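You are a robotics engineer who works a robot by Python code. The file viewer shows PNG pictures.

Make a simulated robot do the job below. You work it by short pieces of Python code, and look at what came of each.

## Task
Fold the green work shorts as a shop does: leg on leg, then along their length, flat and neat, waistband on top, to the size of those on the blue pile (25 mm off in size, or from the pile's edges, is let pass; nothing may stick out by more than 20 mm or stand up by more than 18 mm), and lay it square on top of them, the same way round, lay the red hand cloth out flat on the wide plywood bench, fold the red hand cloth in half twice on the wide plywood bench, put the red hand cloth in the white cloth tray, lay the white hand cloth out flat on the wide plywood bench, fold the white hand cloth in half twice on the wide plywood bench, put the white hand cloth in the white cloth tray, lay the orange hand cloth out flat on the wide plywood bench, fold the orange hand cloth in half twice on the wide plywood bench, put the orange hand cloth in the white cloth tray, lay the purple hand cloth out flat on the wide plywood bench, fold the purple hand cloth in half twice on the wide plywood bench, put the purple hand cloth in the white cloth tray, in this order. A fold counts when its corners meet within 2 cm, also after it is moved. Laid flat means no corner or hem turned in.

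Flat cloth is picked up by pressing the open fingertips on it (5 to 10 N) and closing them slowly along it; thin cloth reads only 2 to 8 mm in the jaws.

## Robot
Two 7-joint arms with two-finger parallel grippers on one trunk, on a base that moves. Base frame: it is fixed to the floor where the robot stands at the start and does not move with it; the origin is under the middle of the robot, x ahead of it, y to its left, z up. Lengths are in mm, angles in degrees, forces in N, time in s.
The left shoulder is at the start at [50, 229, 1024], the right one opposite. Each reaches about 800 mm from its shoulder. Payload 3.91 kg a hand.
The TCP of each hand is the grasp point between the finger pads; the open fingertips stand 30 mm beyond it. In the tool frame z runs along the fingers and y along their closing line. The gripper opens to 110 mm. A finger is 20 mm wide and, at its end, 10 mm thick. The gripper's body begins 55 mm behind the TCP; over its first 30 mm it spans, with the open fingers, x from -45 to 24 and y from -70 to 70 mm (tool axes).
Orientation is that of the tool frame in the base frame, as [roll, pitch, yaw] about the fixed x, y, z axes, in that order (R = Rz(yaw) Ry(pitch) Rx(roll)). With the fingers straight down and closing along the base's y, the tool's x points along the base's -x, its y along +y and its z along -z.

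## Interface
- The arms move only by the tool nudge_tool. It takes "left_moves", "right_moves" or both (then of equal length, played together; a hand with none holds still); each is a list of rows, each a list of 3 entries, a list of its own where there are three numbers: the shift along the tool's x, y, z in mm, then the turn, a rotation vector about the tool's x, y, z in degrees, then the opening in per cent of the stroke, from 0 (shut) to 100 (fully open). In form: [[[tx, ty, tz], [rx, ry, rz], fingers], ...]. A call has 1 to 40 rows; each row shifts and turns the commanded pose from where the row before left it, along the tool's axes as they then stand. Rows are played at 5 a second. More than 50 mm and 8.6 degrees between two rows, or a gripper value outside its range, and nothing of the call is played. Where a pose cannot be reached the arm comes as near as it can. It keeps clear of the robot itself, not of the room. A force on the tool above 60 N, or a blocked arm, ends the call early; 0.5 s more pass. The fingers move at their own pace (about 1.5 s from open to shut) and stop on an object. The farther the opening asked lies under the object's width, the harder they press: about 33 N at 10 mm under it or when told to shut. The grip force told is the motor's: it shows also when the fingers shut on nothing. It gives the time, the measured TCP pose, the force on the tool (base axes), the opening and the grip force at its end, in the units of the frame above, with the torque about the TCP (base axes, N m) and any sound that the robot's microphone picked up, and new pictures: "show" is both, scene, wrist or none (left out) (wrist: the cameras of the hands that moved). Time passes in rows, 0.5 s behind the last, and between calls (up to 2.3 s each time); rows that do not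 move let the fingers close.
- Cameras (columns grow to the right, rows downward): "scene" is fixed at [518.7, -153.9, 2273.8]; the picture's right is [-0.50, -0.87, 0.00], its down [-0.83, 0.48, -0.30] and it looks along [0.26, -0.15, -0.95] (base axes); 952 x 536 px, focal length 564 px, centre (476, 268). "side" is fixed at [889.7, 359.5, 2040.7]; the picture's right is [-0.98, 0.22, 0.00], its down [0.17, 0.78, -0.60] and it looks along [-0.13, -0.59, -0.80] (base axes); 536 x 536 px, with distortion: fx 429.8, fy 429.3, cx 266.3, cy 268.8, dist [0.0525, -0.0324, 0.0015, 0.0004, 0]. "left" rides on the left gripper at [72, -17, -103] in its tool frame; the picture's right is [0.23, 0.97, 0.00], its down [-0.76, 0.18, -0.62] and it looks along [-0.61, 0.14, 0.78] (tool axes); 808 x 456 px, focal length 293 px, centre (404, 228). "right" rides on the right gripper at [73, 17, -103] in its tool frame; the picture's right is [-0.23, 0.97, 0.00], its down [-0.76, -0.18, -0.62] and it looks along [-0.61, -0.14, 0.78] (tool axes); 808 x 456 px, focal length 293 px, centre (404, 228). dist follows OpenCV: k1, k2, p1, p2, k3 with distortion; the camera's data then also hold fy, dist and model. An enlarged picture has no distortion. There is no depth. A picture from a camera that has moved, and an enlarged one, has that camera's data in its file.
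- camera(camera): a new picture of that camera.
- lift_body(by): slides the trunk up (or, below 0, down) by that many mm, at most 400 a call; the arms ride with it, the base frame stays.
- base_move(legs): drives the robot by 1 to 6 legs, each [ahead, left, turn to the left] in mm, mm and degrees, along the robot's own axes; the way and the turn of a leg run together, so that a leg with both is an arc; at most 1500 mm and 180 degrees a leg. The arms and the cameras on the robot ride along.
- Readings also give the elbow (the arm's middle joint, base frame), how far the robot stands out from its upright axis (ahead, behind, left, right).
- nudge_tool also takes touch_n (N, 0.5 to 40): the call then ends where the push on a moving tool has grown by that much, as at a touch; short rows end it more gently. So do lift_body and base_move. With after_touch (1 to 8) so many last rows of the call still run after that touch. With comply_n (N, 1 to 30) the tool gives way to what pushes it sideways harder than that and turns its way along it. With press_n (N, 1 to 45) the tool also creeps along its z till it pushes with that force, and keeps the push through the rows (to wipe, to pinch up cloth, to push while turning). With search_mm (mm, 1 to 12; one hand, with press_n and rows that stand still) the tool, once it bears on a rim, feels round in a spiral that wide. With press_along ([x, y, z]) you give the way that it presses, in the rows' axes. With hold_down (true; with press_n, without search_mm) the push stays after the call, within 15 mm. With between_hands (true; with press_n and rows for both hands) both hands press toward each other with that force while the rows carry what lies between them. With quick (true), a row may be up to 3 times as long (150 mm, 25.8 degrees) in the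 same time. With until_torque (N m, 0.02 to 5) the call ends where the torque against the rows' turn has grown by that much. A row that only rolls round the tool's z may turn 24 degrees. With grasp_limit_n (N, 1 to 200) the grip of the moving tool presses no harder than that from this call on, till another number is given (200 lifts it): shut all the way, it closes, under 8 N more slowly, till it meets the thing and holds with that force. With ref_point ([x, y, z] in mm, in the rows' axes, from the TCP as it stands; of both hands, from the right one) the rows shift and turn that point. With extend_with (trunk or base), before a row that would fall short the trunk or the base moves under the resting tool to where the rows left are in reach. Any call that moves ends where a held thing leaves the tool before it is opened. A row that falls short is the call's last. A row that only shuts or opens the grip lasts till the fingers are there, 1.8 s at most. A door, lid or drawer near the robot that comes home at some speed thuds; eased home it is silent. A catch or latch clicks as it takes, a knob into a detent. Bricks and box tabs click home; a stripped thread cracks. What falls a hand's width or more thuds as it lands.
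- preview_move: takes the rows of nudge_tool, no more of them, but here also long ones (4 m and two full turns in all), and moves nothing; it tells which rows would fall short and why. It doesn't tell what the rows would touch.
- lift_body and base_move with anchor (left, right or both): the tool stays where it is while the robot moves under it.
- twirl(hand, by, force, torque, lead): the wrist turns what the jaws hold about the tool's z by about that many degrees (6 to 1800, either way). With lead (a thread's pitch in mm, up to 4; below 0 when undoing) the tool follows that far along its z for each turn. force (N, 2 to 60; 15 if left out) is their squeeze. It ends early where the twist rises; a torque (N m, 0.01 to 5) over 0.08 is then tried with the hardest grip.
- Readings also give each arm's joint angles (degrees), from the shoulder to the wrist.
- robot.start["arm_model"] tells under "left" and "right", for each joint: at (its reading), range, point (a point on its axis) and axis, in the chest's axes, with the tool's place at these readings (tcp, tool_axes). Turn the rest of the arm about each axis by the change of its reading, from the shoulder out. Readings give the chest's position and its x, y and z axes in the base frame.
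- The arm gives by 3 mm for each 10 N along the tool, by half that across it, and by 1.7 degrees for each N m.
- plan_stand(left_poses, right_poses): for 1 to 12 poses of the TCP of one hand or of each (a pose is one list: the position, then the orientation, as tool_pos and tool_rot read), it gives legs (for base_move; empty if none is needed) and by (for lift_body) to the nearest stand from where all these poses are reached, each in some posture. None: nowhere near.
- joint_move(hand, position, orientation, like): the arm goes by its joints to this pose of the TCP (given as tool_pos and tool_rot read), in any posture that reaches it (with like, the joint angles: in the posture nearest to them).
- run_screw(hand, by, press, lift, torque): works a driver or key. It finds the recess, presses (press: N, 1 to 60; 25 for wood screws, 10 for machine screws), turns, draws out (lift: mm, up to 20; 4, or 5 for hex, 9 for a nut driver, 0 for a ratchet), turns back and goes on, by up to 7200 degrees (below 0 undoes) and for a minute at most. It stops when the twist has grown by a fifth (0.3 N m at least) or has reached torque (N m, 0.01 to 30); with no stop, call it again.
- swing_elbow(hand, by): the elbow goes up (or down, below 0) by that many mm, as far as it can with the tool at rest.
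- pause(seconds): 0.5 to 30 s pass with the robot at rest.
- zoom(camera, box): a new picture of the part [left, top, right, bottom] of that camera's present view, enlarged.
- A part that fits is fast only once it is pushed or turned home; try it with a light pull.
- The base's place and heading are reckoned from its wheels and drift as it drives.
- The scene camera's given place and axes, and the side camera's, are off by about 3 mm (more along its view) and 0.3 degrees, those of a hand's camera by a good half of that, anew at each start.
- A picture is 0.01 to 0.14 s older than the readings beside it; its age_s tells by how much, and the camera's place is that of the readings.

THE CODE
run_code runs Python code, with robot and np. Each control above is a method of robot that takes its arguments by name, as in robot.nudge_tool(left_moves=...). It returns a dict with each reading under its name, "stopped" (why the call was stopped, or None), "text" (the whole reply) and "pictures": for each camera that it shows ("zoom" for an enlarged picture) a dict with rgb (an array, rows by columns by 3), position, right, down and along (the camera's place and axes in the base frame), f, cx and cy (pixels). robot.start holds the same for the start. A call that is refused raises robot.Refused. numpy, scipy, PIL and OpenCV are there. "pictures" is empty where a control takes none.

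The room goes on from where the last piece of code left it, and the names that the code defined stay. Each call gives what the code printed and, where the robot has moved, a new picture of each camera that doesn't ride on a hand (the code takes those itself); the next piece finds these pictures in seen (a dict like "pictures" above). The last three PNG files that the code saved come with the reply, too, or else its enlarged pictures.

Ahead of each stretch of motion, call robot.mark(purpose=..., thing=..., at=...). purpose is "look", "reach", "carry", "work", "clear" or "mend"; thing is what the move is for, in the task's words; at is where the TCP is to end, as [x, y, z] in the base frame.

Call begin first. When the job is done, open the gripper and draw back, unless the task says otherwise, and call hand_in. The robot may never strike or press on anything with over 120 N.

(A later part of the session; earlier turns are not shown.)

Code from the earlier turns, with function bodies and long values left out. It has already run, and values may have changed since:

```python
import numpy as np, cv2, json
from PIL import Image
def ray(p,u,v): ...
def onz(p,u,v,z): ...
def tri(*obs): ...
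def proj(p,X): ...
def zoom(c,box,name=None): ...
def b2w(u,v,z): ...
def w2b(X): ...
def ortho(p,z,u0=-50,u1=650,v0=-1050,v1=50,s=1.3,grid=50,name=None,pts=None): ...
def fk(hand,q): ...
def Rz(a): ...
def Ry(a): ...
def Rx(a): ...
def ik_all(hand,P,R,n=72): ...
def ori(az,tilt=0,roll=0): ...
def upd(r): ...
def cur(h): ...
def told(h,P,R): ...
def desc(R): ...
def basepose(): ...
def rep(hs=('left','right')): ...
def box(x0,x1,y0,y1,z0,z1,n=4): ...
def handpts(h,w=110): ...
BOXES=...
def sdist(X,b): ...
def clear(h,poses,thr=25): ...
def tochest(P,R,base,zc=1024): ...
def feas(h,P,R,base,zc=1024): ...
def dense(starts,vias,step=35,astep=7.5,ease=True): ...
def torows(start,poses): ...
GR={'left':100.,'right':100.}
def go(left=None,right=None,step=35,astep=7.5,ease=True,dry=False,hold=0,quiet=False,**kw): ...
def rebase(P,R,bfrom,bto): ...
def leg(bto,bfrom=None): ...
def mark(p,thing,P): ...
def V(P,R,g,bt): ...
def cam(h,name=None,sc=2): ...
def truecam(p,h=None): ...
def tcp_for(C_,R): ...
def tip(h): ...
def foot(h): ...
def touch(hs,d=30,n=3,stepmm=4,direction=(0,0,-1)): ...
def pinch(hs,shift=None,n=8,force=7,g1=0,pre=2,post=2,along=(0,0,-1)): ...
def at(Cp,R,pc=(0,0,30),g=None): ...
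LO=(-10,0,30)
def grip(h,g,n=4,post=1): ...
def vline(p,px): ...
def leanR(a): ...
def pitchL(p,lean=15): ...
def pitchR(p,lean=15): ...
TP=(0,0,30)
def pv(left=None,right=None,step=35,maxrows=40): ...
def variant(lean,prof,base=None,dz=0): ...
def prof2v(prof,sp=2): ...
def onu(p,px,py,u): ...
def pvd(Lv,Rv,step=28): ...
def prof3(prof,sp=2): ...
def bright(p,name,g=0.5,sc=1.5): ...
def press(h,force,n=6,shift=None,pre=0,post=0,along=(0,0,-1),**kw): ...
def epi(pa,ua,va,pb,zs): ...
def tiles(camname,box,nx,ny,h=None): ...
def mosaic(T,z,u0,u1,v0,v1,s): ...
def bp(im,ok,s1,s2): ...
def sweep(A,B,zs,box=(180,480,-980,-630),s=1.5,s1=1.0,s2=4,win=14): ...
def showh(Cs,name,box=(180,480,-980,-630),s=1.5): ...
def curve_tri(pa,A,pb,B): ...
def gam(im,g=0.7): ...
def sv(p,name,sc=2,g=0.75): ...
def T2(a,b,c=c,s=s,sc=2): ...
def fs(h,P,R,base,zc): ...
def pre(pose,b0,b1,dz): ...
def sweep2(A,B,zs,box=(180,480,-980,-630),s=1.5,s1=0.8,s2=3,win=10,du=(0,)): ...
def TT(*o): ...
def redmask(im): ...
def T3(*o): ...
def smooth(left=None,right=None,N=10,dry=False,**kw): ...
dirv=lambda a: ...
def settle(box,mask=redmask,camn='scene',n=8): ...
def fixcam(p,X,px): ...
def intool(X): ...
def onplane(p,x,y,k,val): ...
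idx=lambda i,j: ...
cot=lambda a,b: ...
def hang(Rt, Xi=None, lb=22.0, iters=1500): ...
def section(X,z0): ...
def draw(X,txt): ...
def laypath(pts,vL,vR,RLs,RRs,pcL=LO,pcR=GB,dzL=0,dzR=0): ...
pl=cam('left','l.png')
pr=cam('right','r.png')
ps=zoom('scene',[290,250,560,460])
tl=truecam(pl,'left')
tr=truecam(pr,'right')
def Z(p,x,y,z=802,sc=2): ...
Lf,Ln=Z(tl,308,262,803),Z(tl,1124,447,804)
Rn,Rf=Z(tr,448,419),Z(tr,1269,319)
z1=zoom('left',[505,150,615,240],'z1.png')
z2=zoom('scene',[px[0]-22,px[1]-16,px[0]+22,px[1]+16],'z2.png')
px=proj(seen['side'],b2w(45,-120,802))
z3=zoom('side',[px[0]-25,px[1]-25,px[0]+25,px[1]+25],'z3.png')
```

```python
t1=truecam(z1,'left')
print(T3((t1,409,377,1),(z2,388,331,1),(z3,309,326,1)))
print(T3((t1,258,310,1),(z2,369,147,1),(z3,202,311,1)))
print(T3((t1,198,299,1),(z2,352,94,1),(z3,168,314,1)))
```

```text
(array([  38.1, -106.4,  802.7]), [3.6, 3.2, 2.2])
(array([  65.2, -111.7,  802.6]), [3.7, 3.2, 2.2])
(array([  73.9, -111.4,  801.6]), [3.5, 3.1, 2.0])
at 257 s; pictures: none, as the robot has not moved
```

```python
X0=b2w(38,-106,802.5)
t1f=fixcam(t1,X0,(409,377));z2f=fixcam(z2,X0,(388,331));z3f=fixcam(z3,X0,(309,326))
A=[(495,100),(460,180),(432,235),(432,275),(446,305),(449,332),(435,355)]
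curve_tri(t1f,A,z2f,[(951,65),(890,73),(830,103),(740,143),(650,195),(560,233),(485,258),(440,298),(388,331)])
curve_tri(t1f,A,z3f,[(232,0),(240,70),(258,130),(272,185),(275,240),(282,260),(298,278),(305,300),(309,326)])
print()
A=[(380,350),(345,329),(300,319),(258,310)]
curve_tri(t1f,A,z2f,[(388,331),(394,290),(392,240),(382,190),(369,147),(352,94)])
curve_tri(t1f,A,z3f,[(309,326),(285,316),(260,308),(230,308),(202,311),(168,314)])
```

```text
shift px [4322.6 -325.9]
shift px [1881.8 2961.2]
shift px [2326.4 -816.2]
(495, 100) [629.2  27.9 777. ] 0.2
(460, 180) [626.   36.6 784.1] 0.0
(432, 235) [622.3  41.5 789.9] 0.0
(432, 275) [618.6  45.2 793.4] 0.0
(446, 305) [616.4  48.7 794.9] 0.0
(449, 332) [614.7  51.5 796.8] 0.2
(435, 355) [612.9  53.3 799.3] 0.0
(495, 100) [630.2  28.3 776.5] 0.2
(460, 180) [625.4  36.3 784.4] 0.0
(432, 235) [620.5  40.6 790.7] 0.0
(432, 275) [616.9  44.4 794.2] 0.0
(446, 305) [614.8  47.9 795.7] 0.0
(449, 332) [613.4  51.  797.3] 0.0
(435, 355) [612.3  52.9 799.7] 0.0

(380, 350) [617.6  53.  799.9] 0.0
(345, 329) [624.   52.1 797.9] 0.0
(300, 319) [628.1  51.2 797.9] 0.0
(258, 310) [633.1  51.  797.4] 0.0
(380, 350) [616.3  52.3 800.5] 0.0
(345, 329) [621.   50.6 799.2] 0.0
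(300, 319) [624.7  49.6 799.4] 0.0
(258, 310) [629.5  49.3 799. ] 0.0
at 257 s; pictures: none, as the robot has not moved
```

```python
X0=np.array([38,-106,802.5])
t1f=fixcam(t1,X0,(409,377));z2f=fixcam(z2,X0,(388,331));z3f=fixcam(z3,X0,(309,326))
A=[(495,100),(460,180),(432,235),(432,275),(446,305),(449,332),(435,355)]
curve_tri(t1f,A,z2f,[(951,65),(890,73),(830,103),(740,143),(650,195),(560,233),(485,258),(440,298),(388,331)])
curve_tri(t1f,A,z3f,[(232,0),(240,70),(258,130),(272,185),(275,240),(282,260),(298,278),(305,300),(309,326)])
print()
A=[(380,350),(345,329),(300,319),(258,310)]
curve_tri(t1f,A,z2f,[(388,331),(394,290),(392,240),(382,190),(369,147),(352,94)])
curve_tri(t1f,A,z3f,[(309,326),(285,316),(260,308),(230,308),(202,311),(168,314)])
```

```text
shift px [ 16.2 -22.5]
shift px [-14.5 -13.8]
shift px [6.2 4.3]
(495, 100) [  43.2 -147.4  801.1] 0.2
(460, 180) [  42.7 -135.6  800.8] 0.0
(432, 235) [  43.  -127.1  800.6] 0.0
(432, 275) [  42.5 -122.   803.6] 0.0
(446, 305) [  41.  -119.   807.2] 0.0
(449, 332) [  39.6 -115.6  808.4] 0.0
(435, 355) [  38.8 -111.2  806.7] 0.0
(495, 100) [  42.4 -147.2  800.1] 0.2
(460, 180) [  42.7 -135.6  800.8] 0.0
(432, 235) [  42.9 -127.   800.5] 0.0
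(432, 275) [  41.9 -121.9  802.9] 0.0
(446, 305) [  43.2 -119.7  810.2] 0.0
(449, 332) [  40.2 -115.7  809.1] 0.0
(435, 355) [  38.8 -111.3  806.8] 0.0

(380, 350) [  47.1 -110.3  806.5] 0.0
(345, 329) [  50.2 -110.6  801.5] 0.6
(300, 319) [  44.4 -105.4  780.7] 0.0
(258, 310) [  40.5 -100.4  762. ] 0.0
(380, 350) [  43.6 -109.   801.6] 0.0
(345, 329) [  50.6 -111.2  802.1] 0.0
(300, 319) [  58.3 -111.4  802.6] 0.0
(258, 310) [  64.6 -111.3  801.8] 0.0
at 257 s; pictures: none, as the robot has not moved
```

```python
def pinch2(hs,force=7,steps=(27,19,11,0,0),pre=2,along=(0,0,-1)):
    hs=[hs] if isinstance(hs,str) else hs
    kw={}
    for h in hs:
        P_,R_=cur(h)
        kw[h+'_moves']=[[[0,0,0],[0,0,0],GR[h]]]*pre+[[[0,0,0],[0,0,0],g_] for g_ in steps]
        pa=(R_.T@np.array(along,float)).round(4).tolist();GR[h]=steps[-1]
    r_=upd(robot.nudge_tool(press_n=force,press_along=pa,**kw))
    print({k:r_[k] for k in r_ if k not in robot.start});rep(hs)
    for h in hs:
        P_,R_=cur(h);print(h,'LO',(P_+R_@LO).round(1))
    return r_
RL=ori(-91.8,15);RR=ori(88.2,15)
L1=at((173.5,-126,806),RL,LO,36);R1=at((165,-382,806),RR,LO,36)
mark('reach','red hand cloth',L1[0])
go([L1],[R1],step=18)
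pinch2(['left','right'])
pl=cam('left','l.png');pr=cam('right','r.png')
```

```text
{"left joints allow a turn about the tool's z of": [130.0, -200.0], "right joints allow a turn about the tool's z of": [200.0, -140.0]}
t 258.1 stopped None base [-270.4 -228.8    0.6] chest z 1199.8
  left [ 172.9 -128.4  837.5] [-91.5  14.9   0.4] w 38.8 gf 0.1 F [-0.1 -0.2 -0.5] q [  78.   36. -107.   95.  -94.   55.  -34.] elb [  30.  170. 1140.]
  right [ 165.1 -380.4  837.2] [87.6 15.  -0.4] w 37.5 gf 0.0 F [0.6 0.  0.2] q [  72.   44. -100.  100.  -99.   58.  -31.] elb [   8. -655. 1124.]
{'left_mean force': [-0.43, 0.73, 5.95], 'right_mean force': [-0.01, -0.14, 6.12], "left joints allow a turn about the tool's z of": [130.0, -210.0], "right joints allow a turn about the tool's z of": [210.0, -140.0]}
t 262.6 stopped None base [-270.3 -228.8    0.6] chest z 1199.8
  left [ 173.5 -128.6  832.2] [-91.4  14.6   0.4] w 2.2 gf 32.5 F [0.8 0.5 5.7] q [  77.   36. -107.   94.  -94.   54.  -34.] elb [  32.  167. 1137.]
  right [ 165.5 -379.9  833.1] [87.3 15.1 -0.7] w 2.2 gf 32.9 F [-1.1 -1.3  9.2] q [  72.   43. -100.   99.  -99.   57.  -32.] elb [   8. -654. 1122.]
left LO [ 173.7 -126.5  800.6]
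right LO [ 165.5 -381.7  801.5]
at 263 s; pictures: scene, side, l.png, r.png
```

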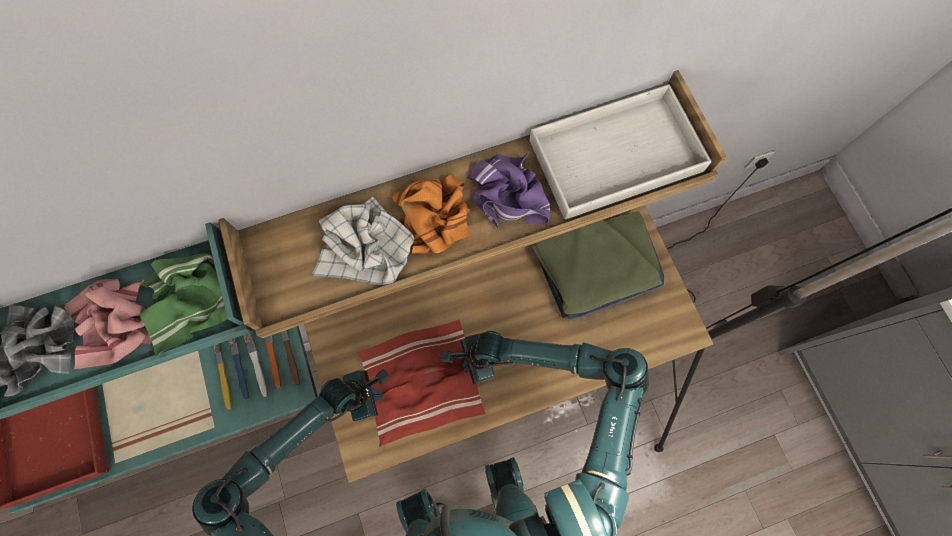

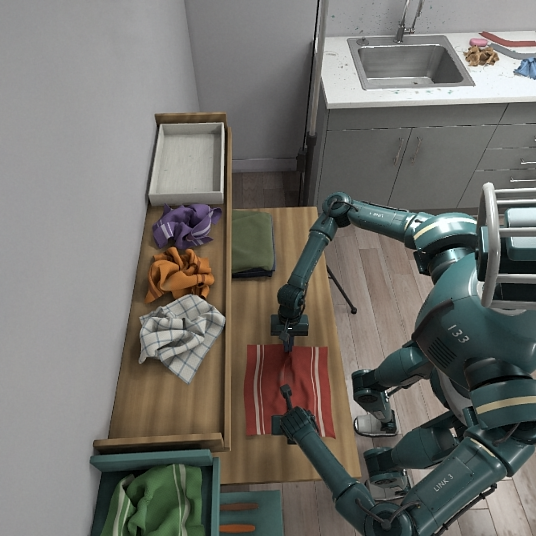

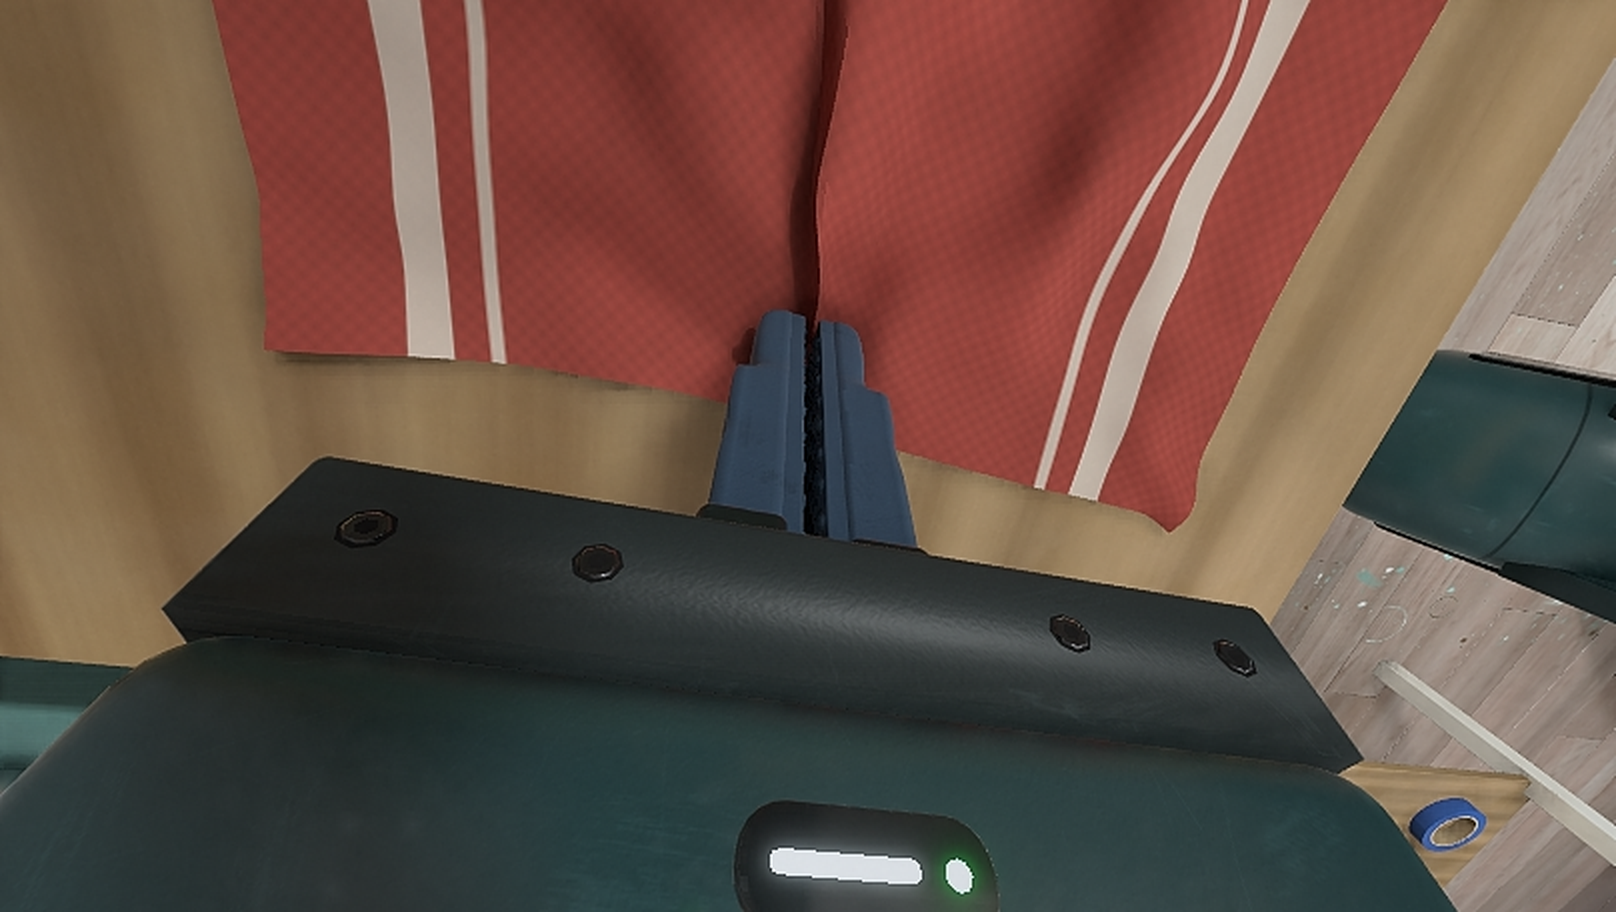

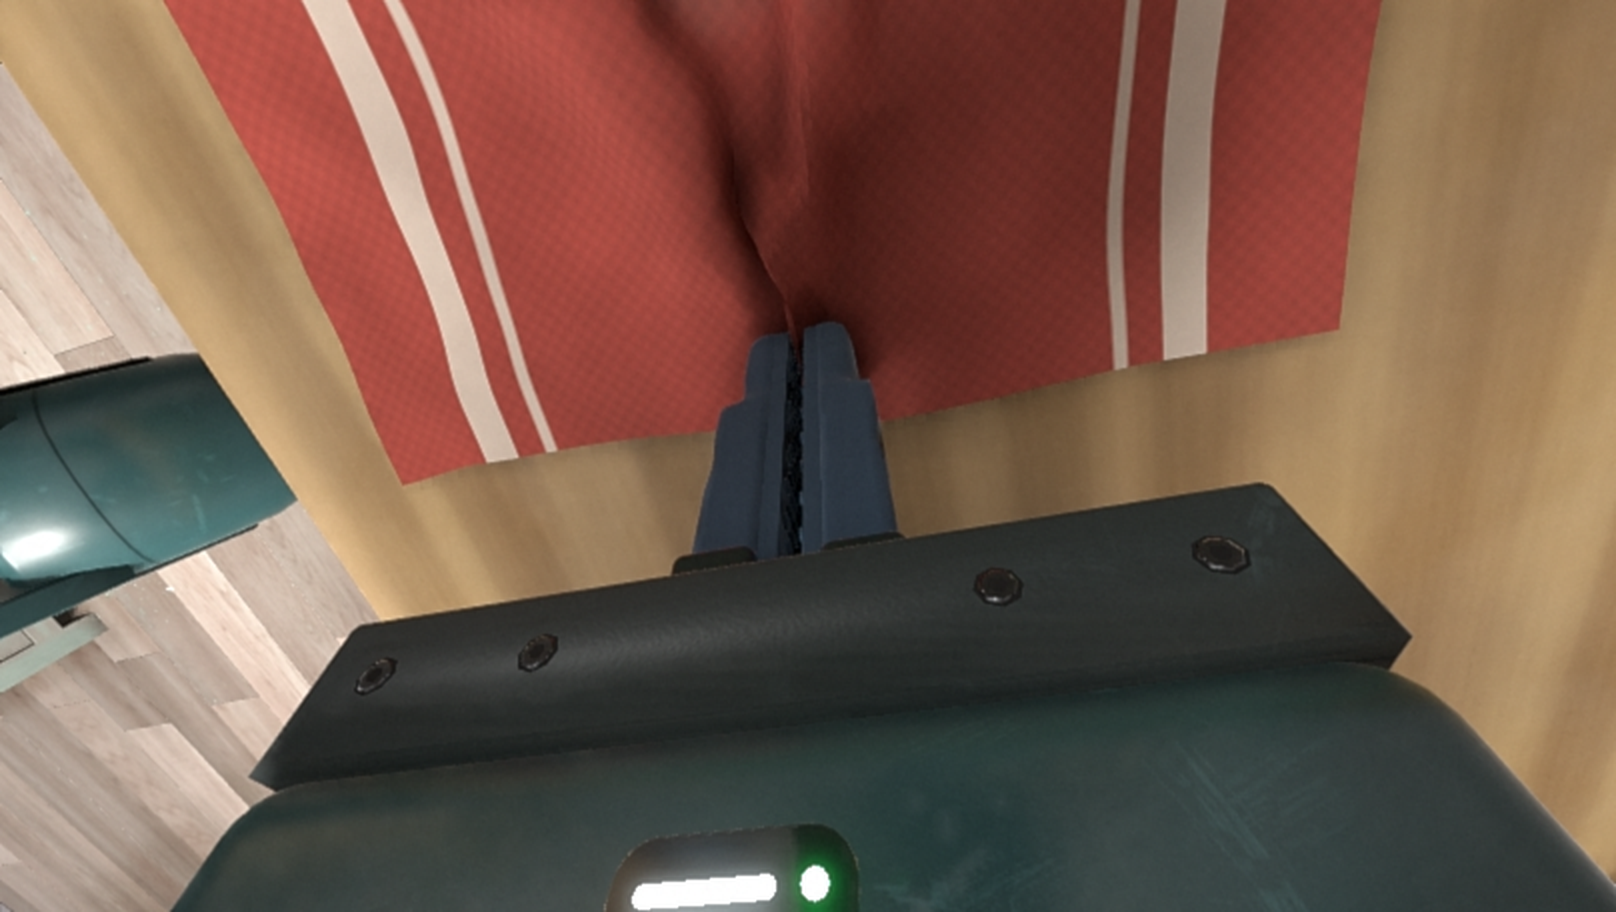

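```python
tl=truecam(pl,'left');tr=truecam(pr,'right')
print([Z(tl,*q) for q in[(265,348),(499,363),(1040,488),(1171,532)]])
print([Z(tr,*q) for q in[(403,485),(551,452),(1121,368),(1340,329)]])
print(cur('left')[0],cur('right')[0])
```

```text
[array([ 303.3, -115.7,  802. ]), array([ 249. , -121.6,  802. ]), array([  98.8, -110.5,  802. ]), array([  52.7, -102.7,  802. ])]
[array([  36.7, -381.2,  802. ]), array([  86. , -381.6,  802. ]), array([ 242.6, -394.3,  802. ]), array([ 293.7, -396.8,  802. ])]
[ 173.5 -128.6  832.2] [ 165.5 -379.9  833.1]
at 263 s; pictures: none, as the robot has not moved
```

```python
PL0=tip('left');PR0=tip('right');print(PL0,PR0,np.linalg.norm(PL0-PR0))
vL,vR=-134.5,-376.5
RL0=ori(-90,15);RR0=ori(90,15)
def LR(u,z,lean,g=None,dv=0):
    return at((u,vL+dv,z),Ry(-lean)@RL0,TP,g),at((u,vR+dv,z),Ry(-lean)@RR0,TP,g)
up=[LR(178,860,3),LR(215,922,8),LR(258,945,12)]
dn=[LR(235,918,15),LR(170,860,22),LR(118,820,28),LR(98,809,30)]
D_=go([a for a,b in up+dn],[b for a,b in up+dn],step=25,dry=True)
```

```text
[ 173.4 -136.2  803.2] [ 165.8 -372.1  804.1] 236.0063745834623
rows 18 {'left': {('fing', 'bench'): (2, 17)}, 'right': {('fing', 'bench'): (2, 17)}}
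every row is in reach
at 263 s; pictures: scene, side
```

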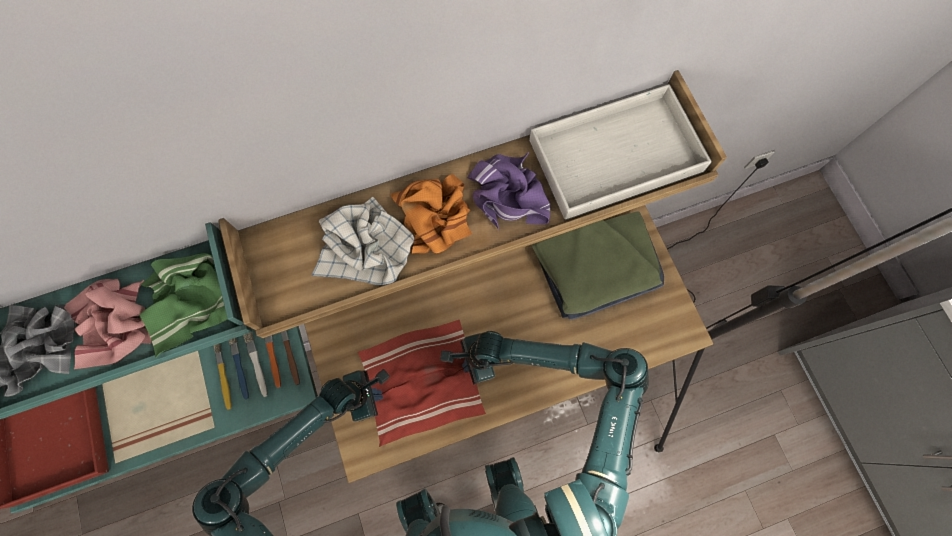

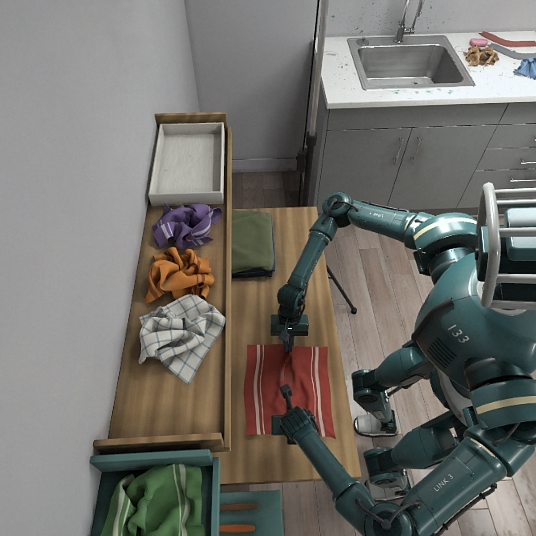

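```python
vL,vR=-134.5,-374.5
up=[LR(178,860,3),LR(215,922,8),LR(258,943,12)]
mark('work','red hand cloth',LR(98,809,30)[0][0])
go([a for a,b in up],[b for a,b in up],step=22)
pl=cam('left','l.png');pr=cam('right','r.png')
zs=zoom('side',[225,300,365,460],'s.png')
```

```text
{"left joints allow a turn about the tool's z of": [130.0, -200.0], "right joints allow a turn about the tool's z of": [210.0, -130.0]}
t 265.1 stopped None base [-270.3 -228.8    0.6] chest z 1201.8
  left [ 251.4 -125.9  968. ] [-52.3  19.1  39.3] w 2.1 gf 33.0 F [-0.4 -0.1 -1.4] q [  90.   37. -100.   94.  -92.   61.  -35.] elb [  36.  173. 1198.]
  right [ 252.5 -382.4  967.4] [ 53.3  18.9 -38.4] w 2.2 gf 32.8 F [0.1 0.1 0.2] q [ 84.  42. -91.  95. -95.  66. -38.] elb [  22. -650. 1175.]
at 266 s; pictures: scene, side, l.png, r.png, s.png
```

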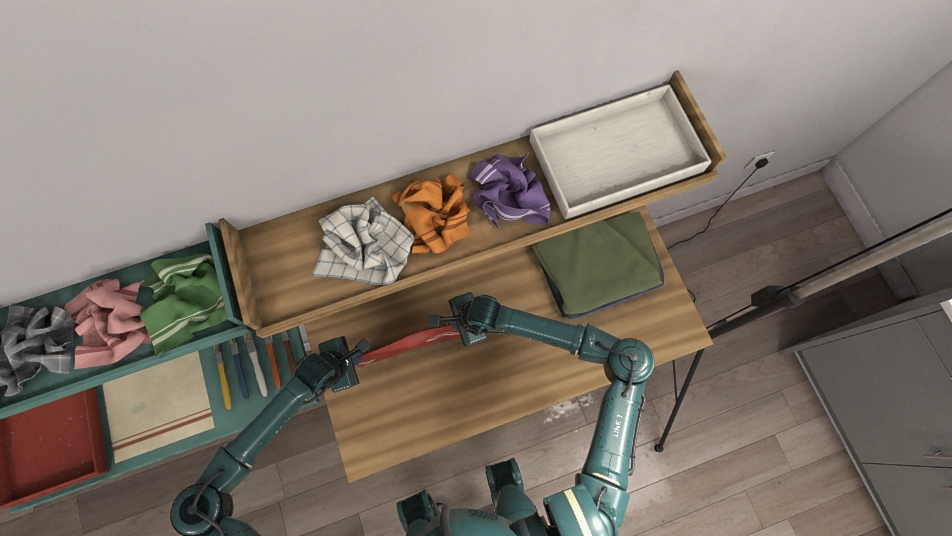

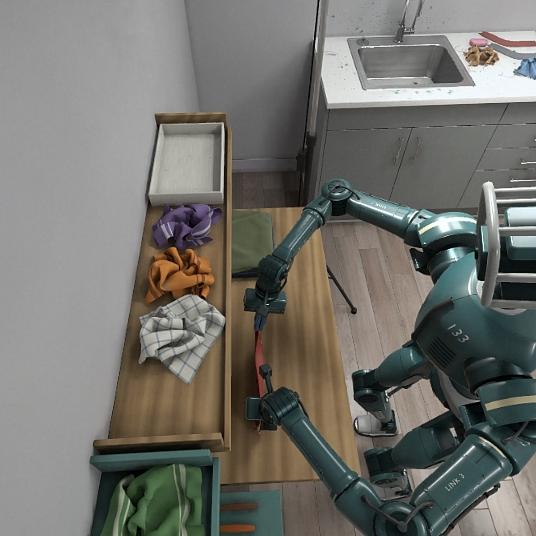

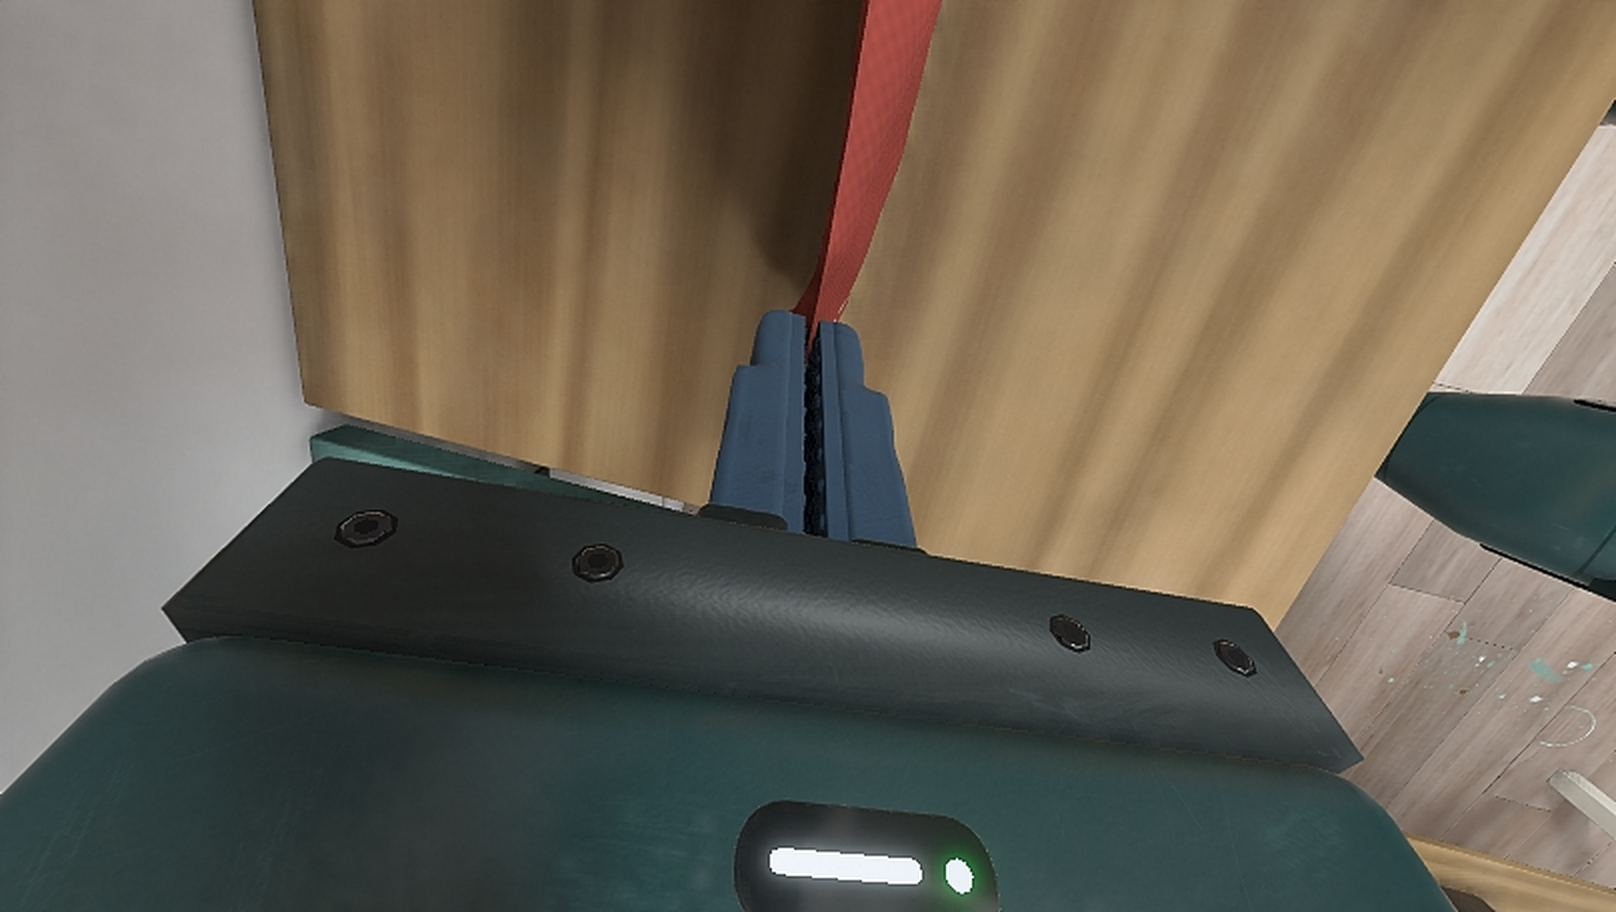

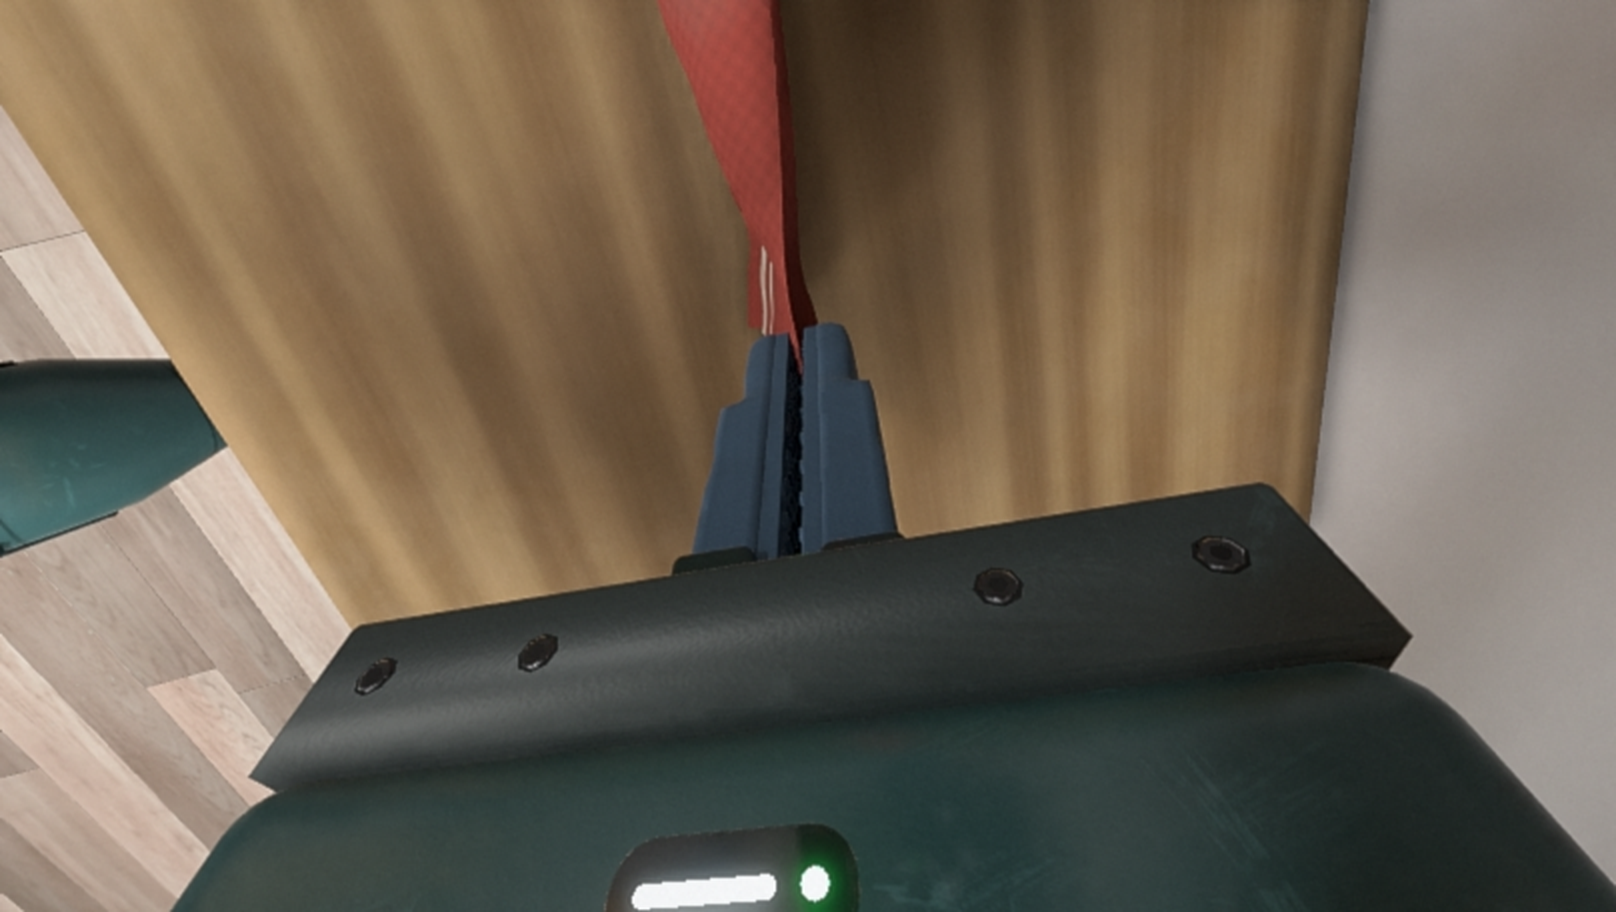

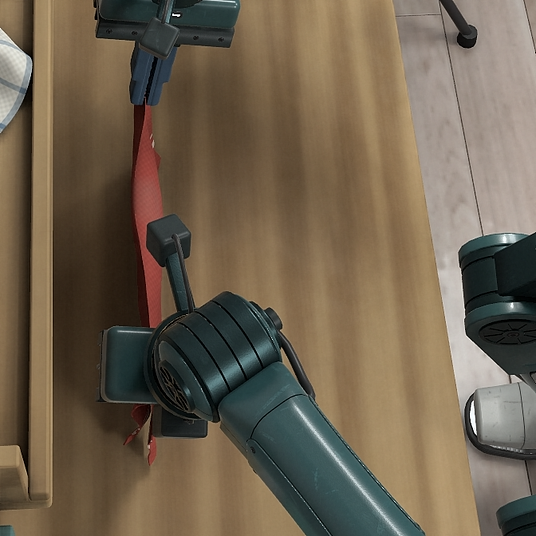

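```python
dn=[LR(240,927,14),LR(208,903,18),LR(162,860,23),LR(118,822,28),LR(98,810,30)]
go([a for a,b in dn],[b for a,b in dn],step=19)
pl=cam('left','l.png');pr=cam('right','r.png')
ps=zoom('scene',[290,250,560,460]);ortho(ps,803,-20,360,-450,-30,2.2,20,'o.png');
```

```text
{"left joints allow a turn about the tool's z of": [190.0, -210.0], "right joints allow a turn about the tool's z of": [230.0, -170.0]}
t 269.5 stopped None base [-270.3 -228.8    0.6] chest z 1200.2
  left [  83.6 -126.6  834.7] [-28.5  33.4  65.5] w 2.1 gf 32.5 F [-0.3 -0.6 -1.3] q [  66.   48. -112.  128. -164.   59.   11.] elb [ -24.  219. 1102.]
  right [  82.9 -382.1  834.8] [ 28.3  33.4 -65.7] w 2.2 gf 33.3 F [0.4 0.3 0.5] q [  58.   55. -104.  129. -164.   57.    4.] elb [ -58. -701. 1095.]
at 269 s; pictures: scene, side, l.png, r.png, o.png
```

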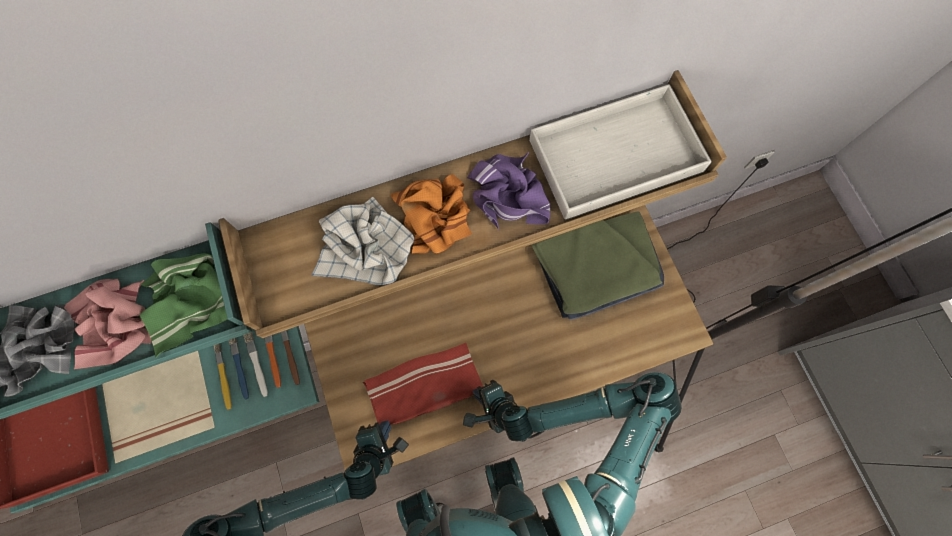

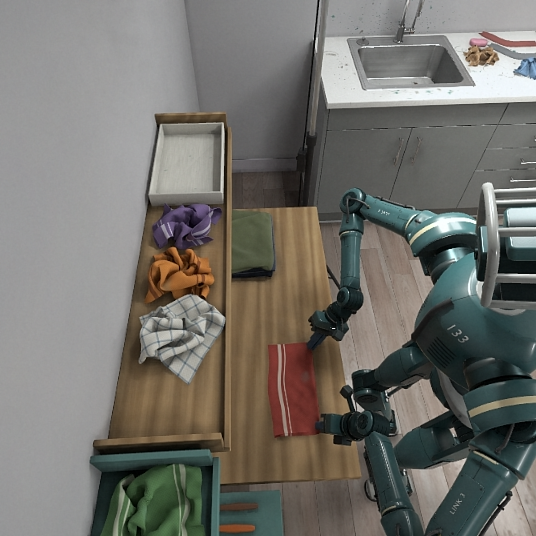

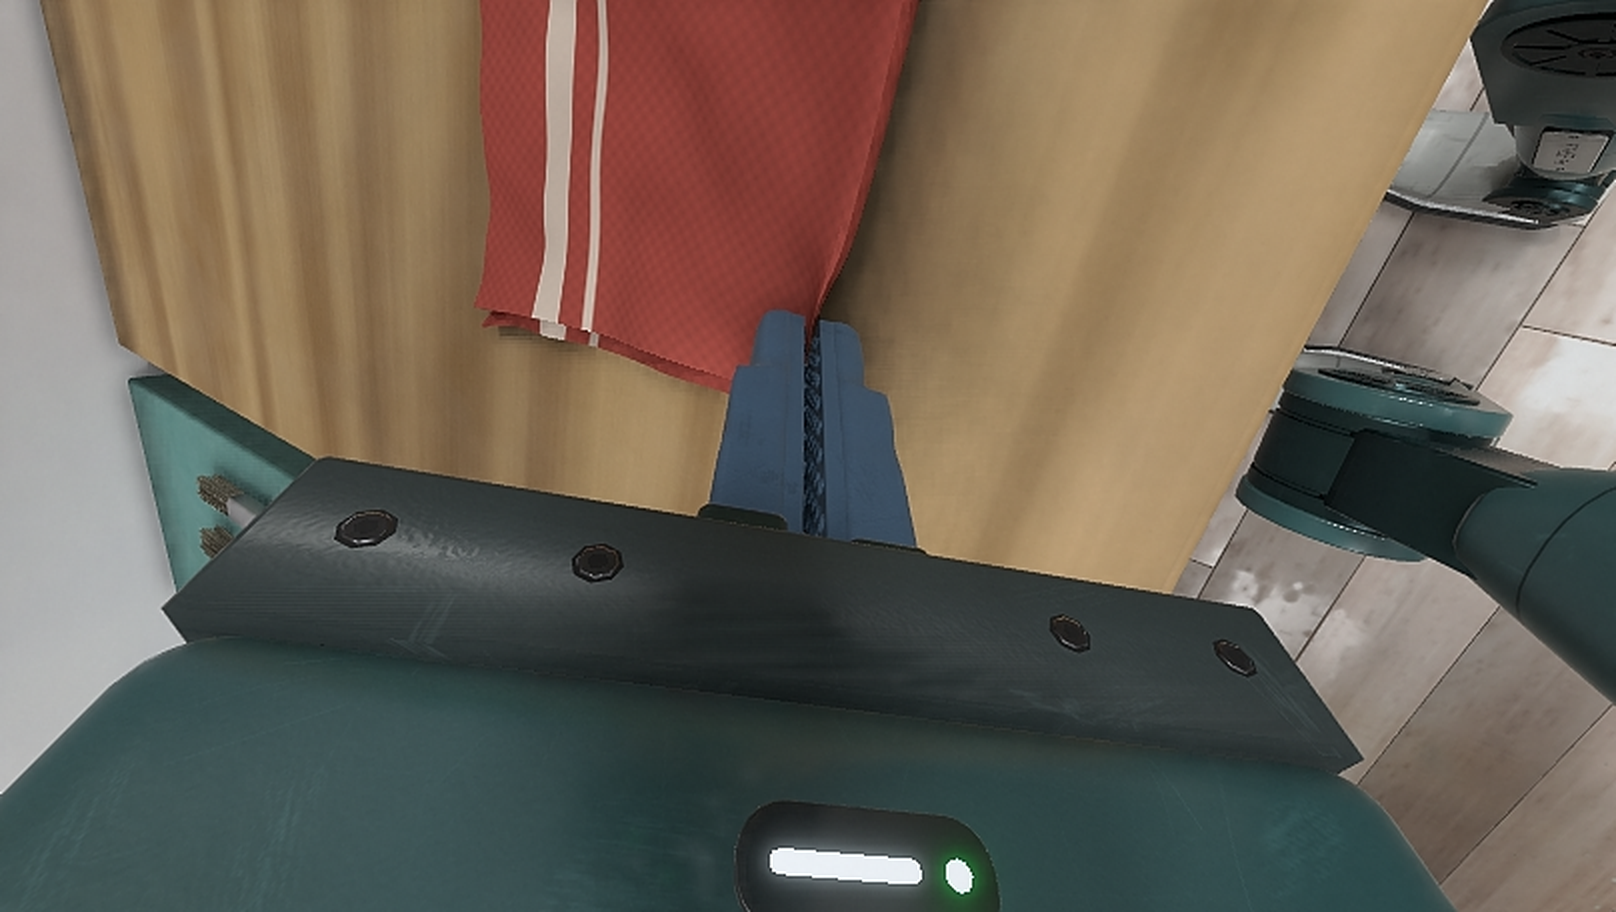

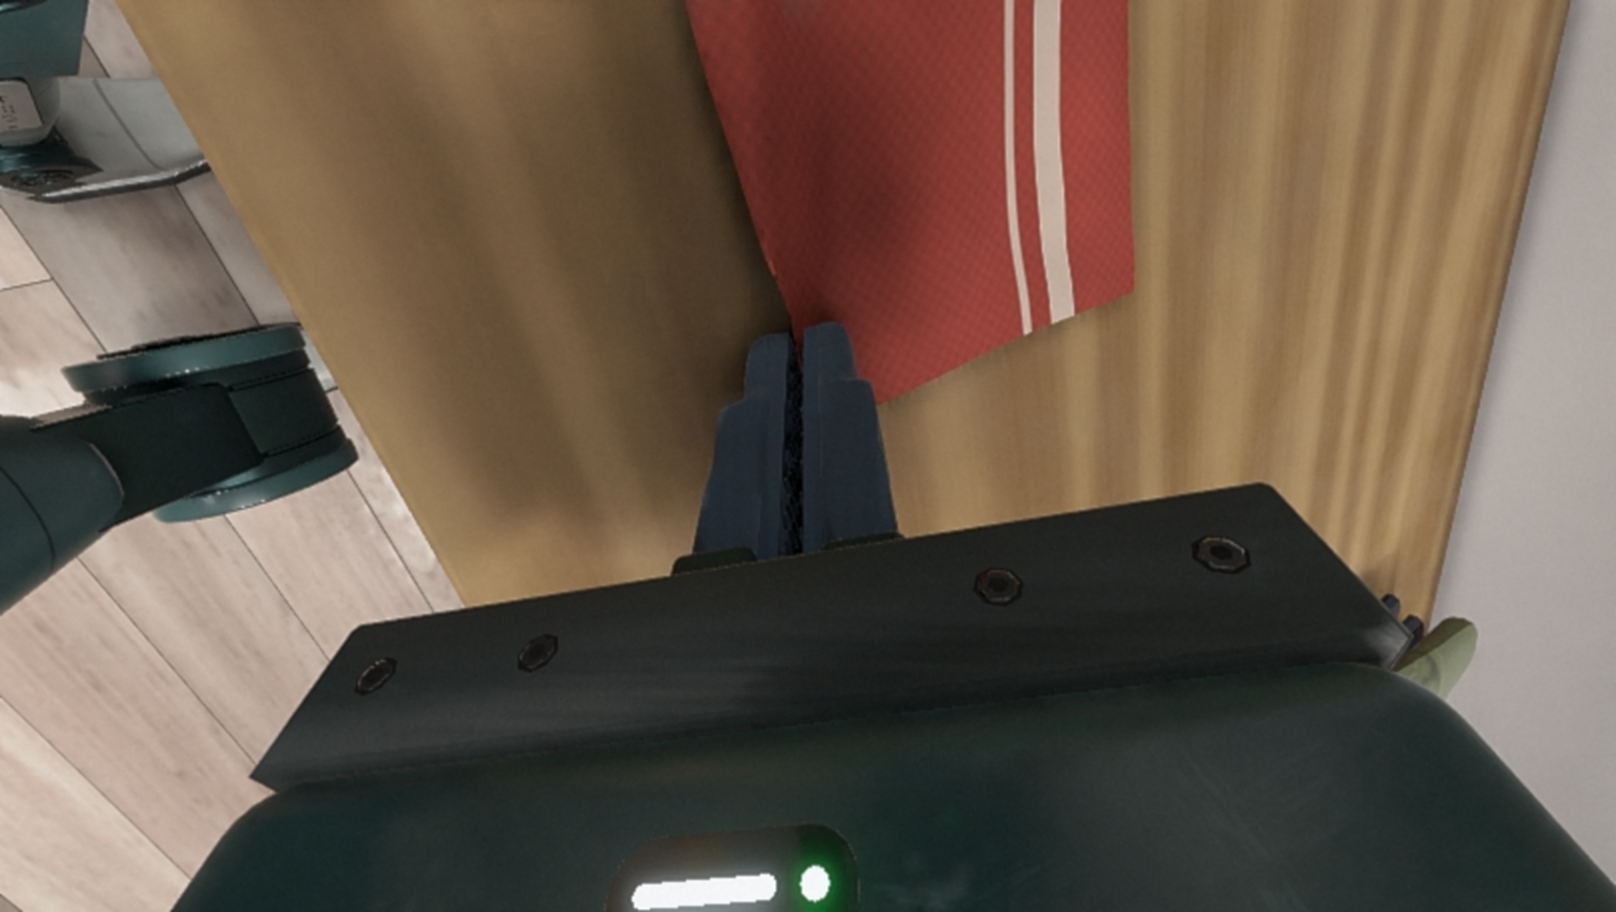

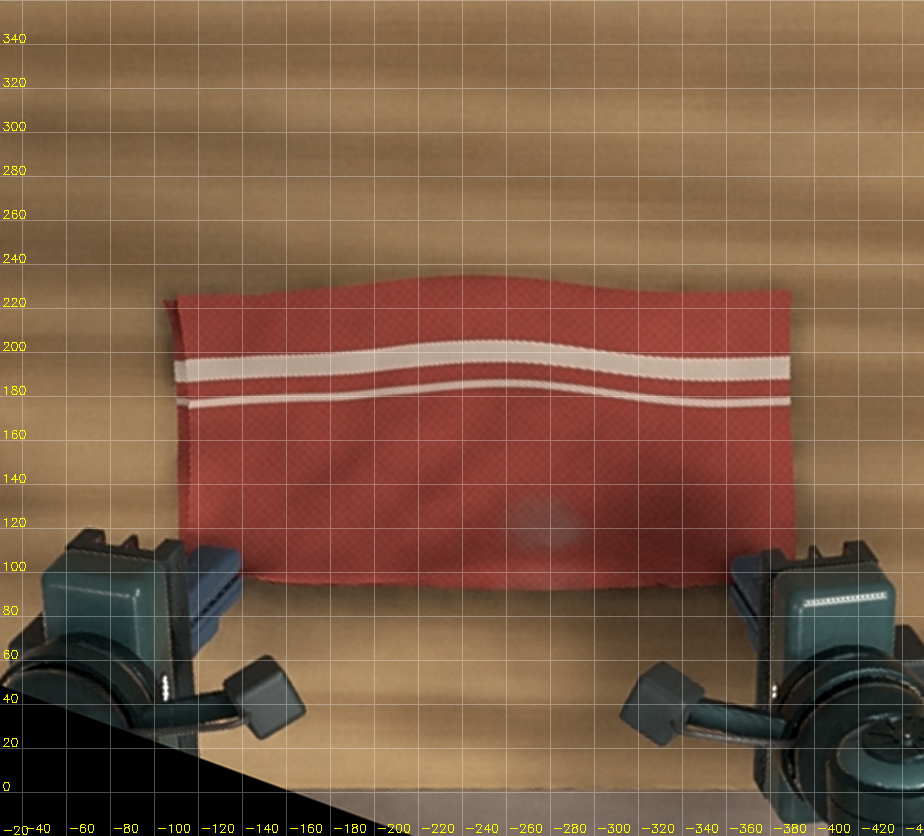

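```python
rep()
from scipy.spatial import cKDTree
def hh(D):
    out=[]
    for (Pl,Rl,gl),(Pr,Rr,gr) in zip(D['left'],D['right']):
        a=np.vstack(handpts('left',gl*1.1))@Rl.T+Pl;b=np.vstack(handpts('right',gr*1.1))@Rr.T+Pr
        out.append(int(cKDTree(a).query(b)[0].min()))
    return out
a1,b1=LR(96,815,30,16);a2,b2=LR(82,842,28,30)
Lh=at((104,-250,848),ori(0,27),TP,38);Rh=at((208,-250,848),ori(0,-2),TP,38)
D_=go([a1,a2,Lh],[b1,b2,Rh],step=30,dry=True);print(hh(D_))
```

```text
t 269.5 stopped None base [-270.3 -228.8    0.6] chest z 1200.2
  left [  83.6 -126.6  834.7] [-28.5  33.4  65.5] w 2.1 gf 32.5 F [-0.3 -0.6 -1.3] q [  66.   48. -112.  128. -164.   59.   11.] elb [ -24.  219. 1102.]
  right [  82.9 -382.1  834.8] [ 28.3  33.4 -65.7] w 2.2 gf 33.3 F [0.4 0.3 0.5] q [  58.   55. -104.  129. -164.   57.    4.] elb [ -58. -701. 1095.]
rows 16 {'left': {('fing', 'bench'): (4, 0)}, 'right': {('fing', 'bench'): (4, 0)}}
every row is in reach
[111, 111, 103, 95, 88, 82, 76, 72, 59, 41, 17, 8, 10, 3, 10, 7]
at 269 s; pictures: scene, side
```

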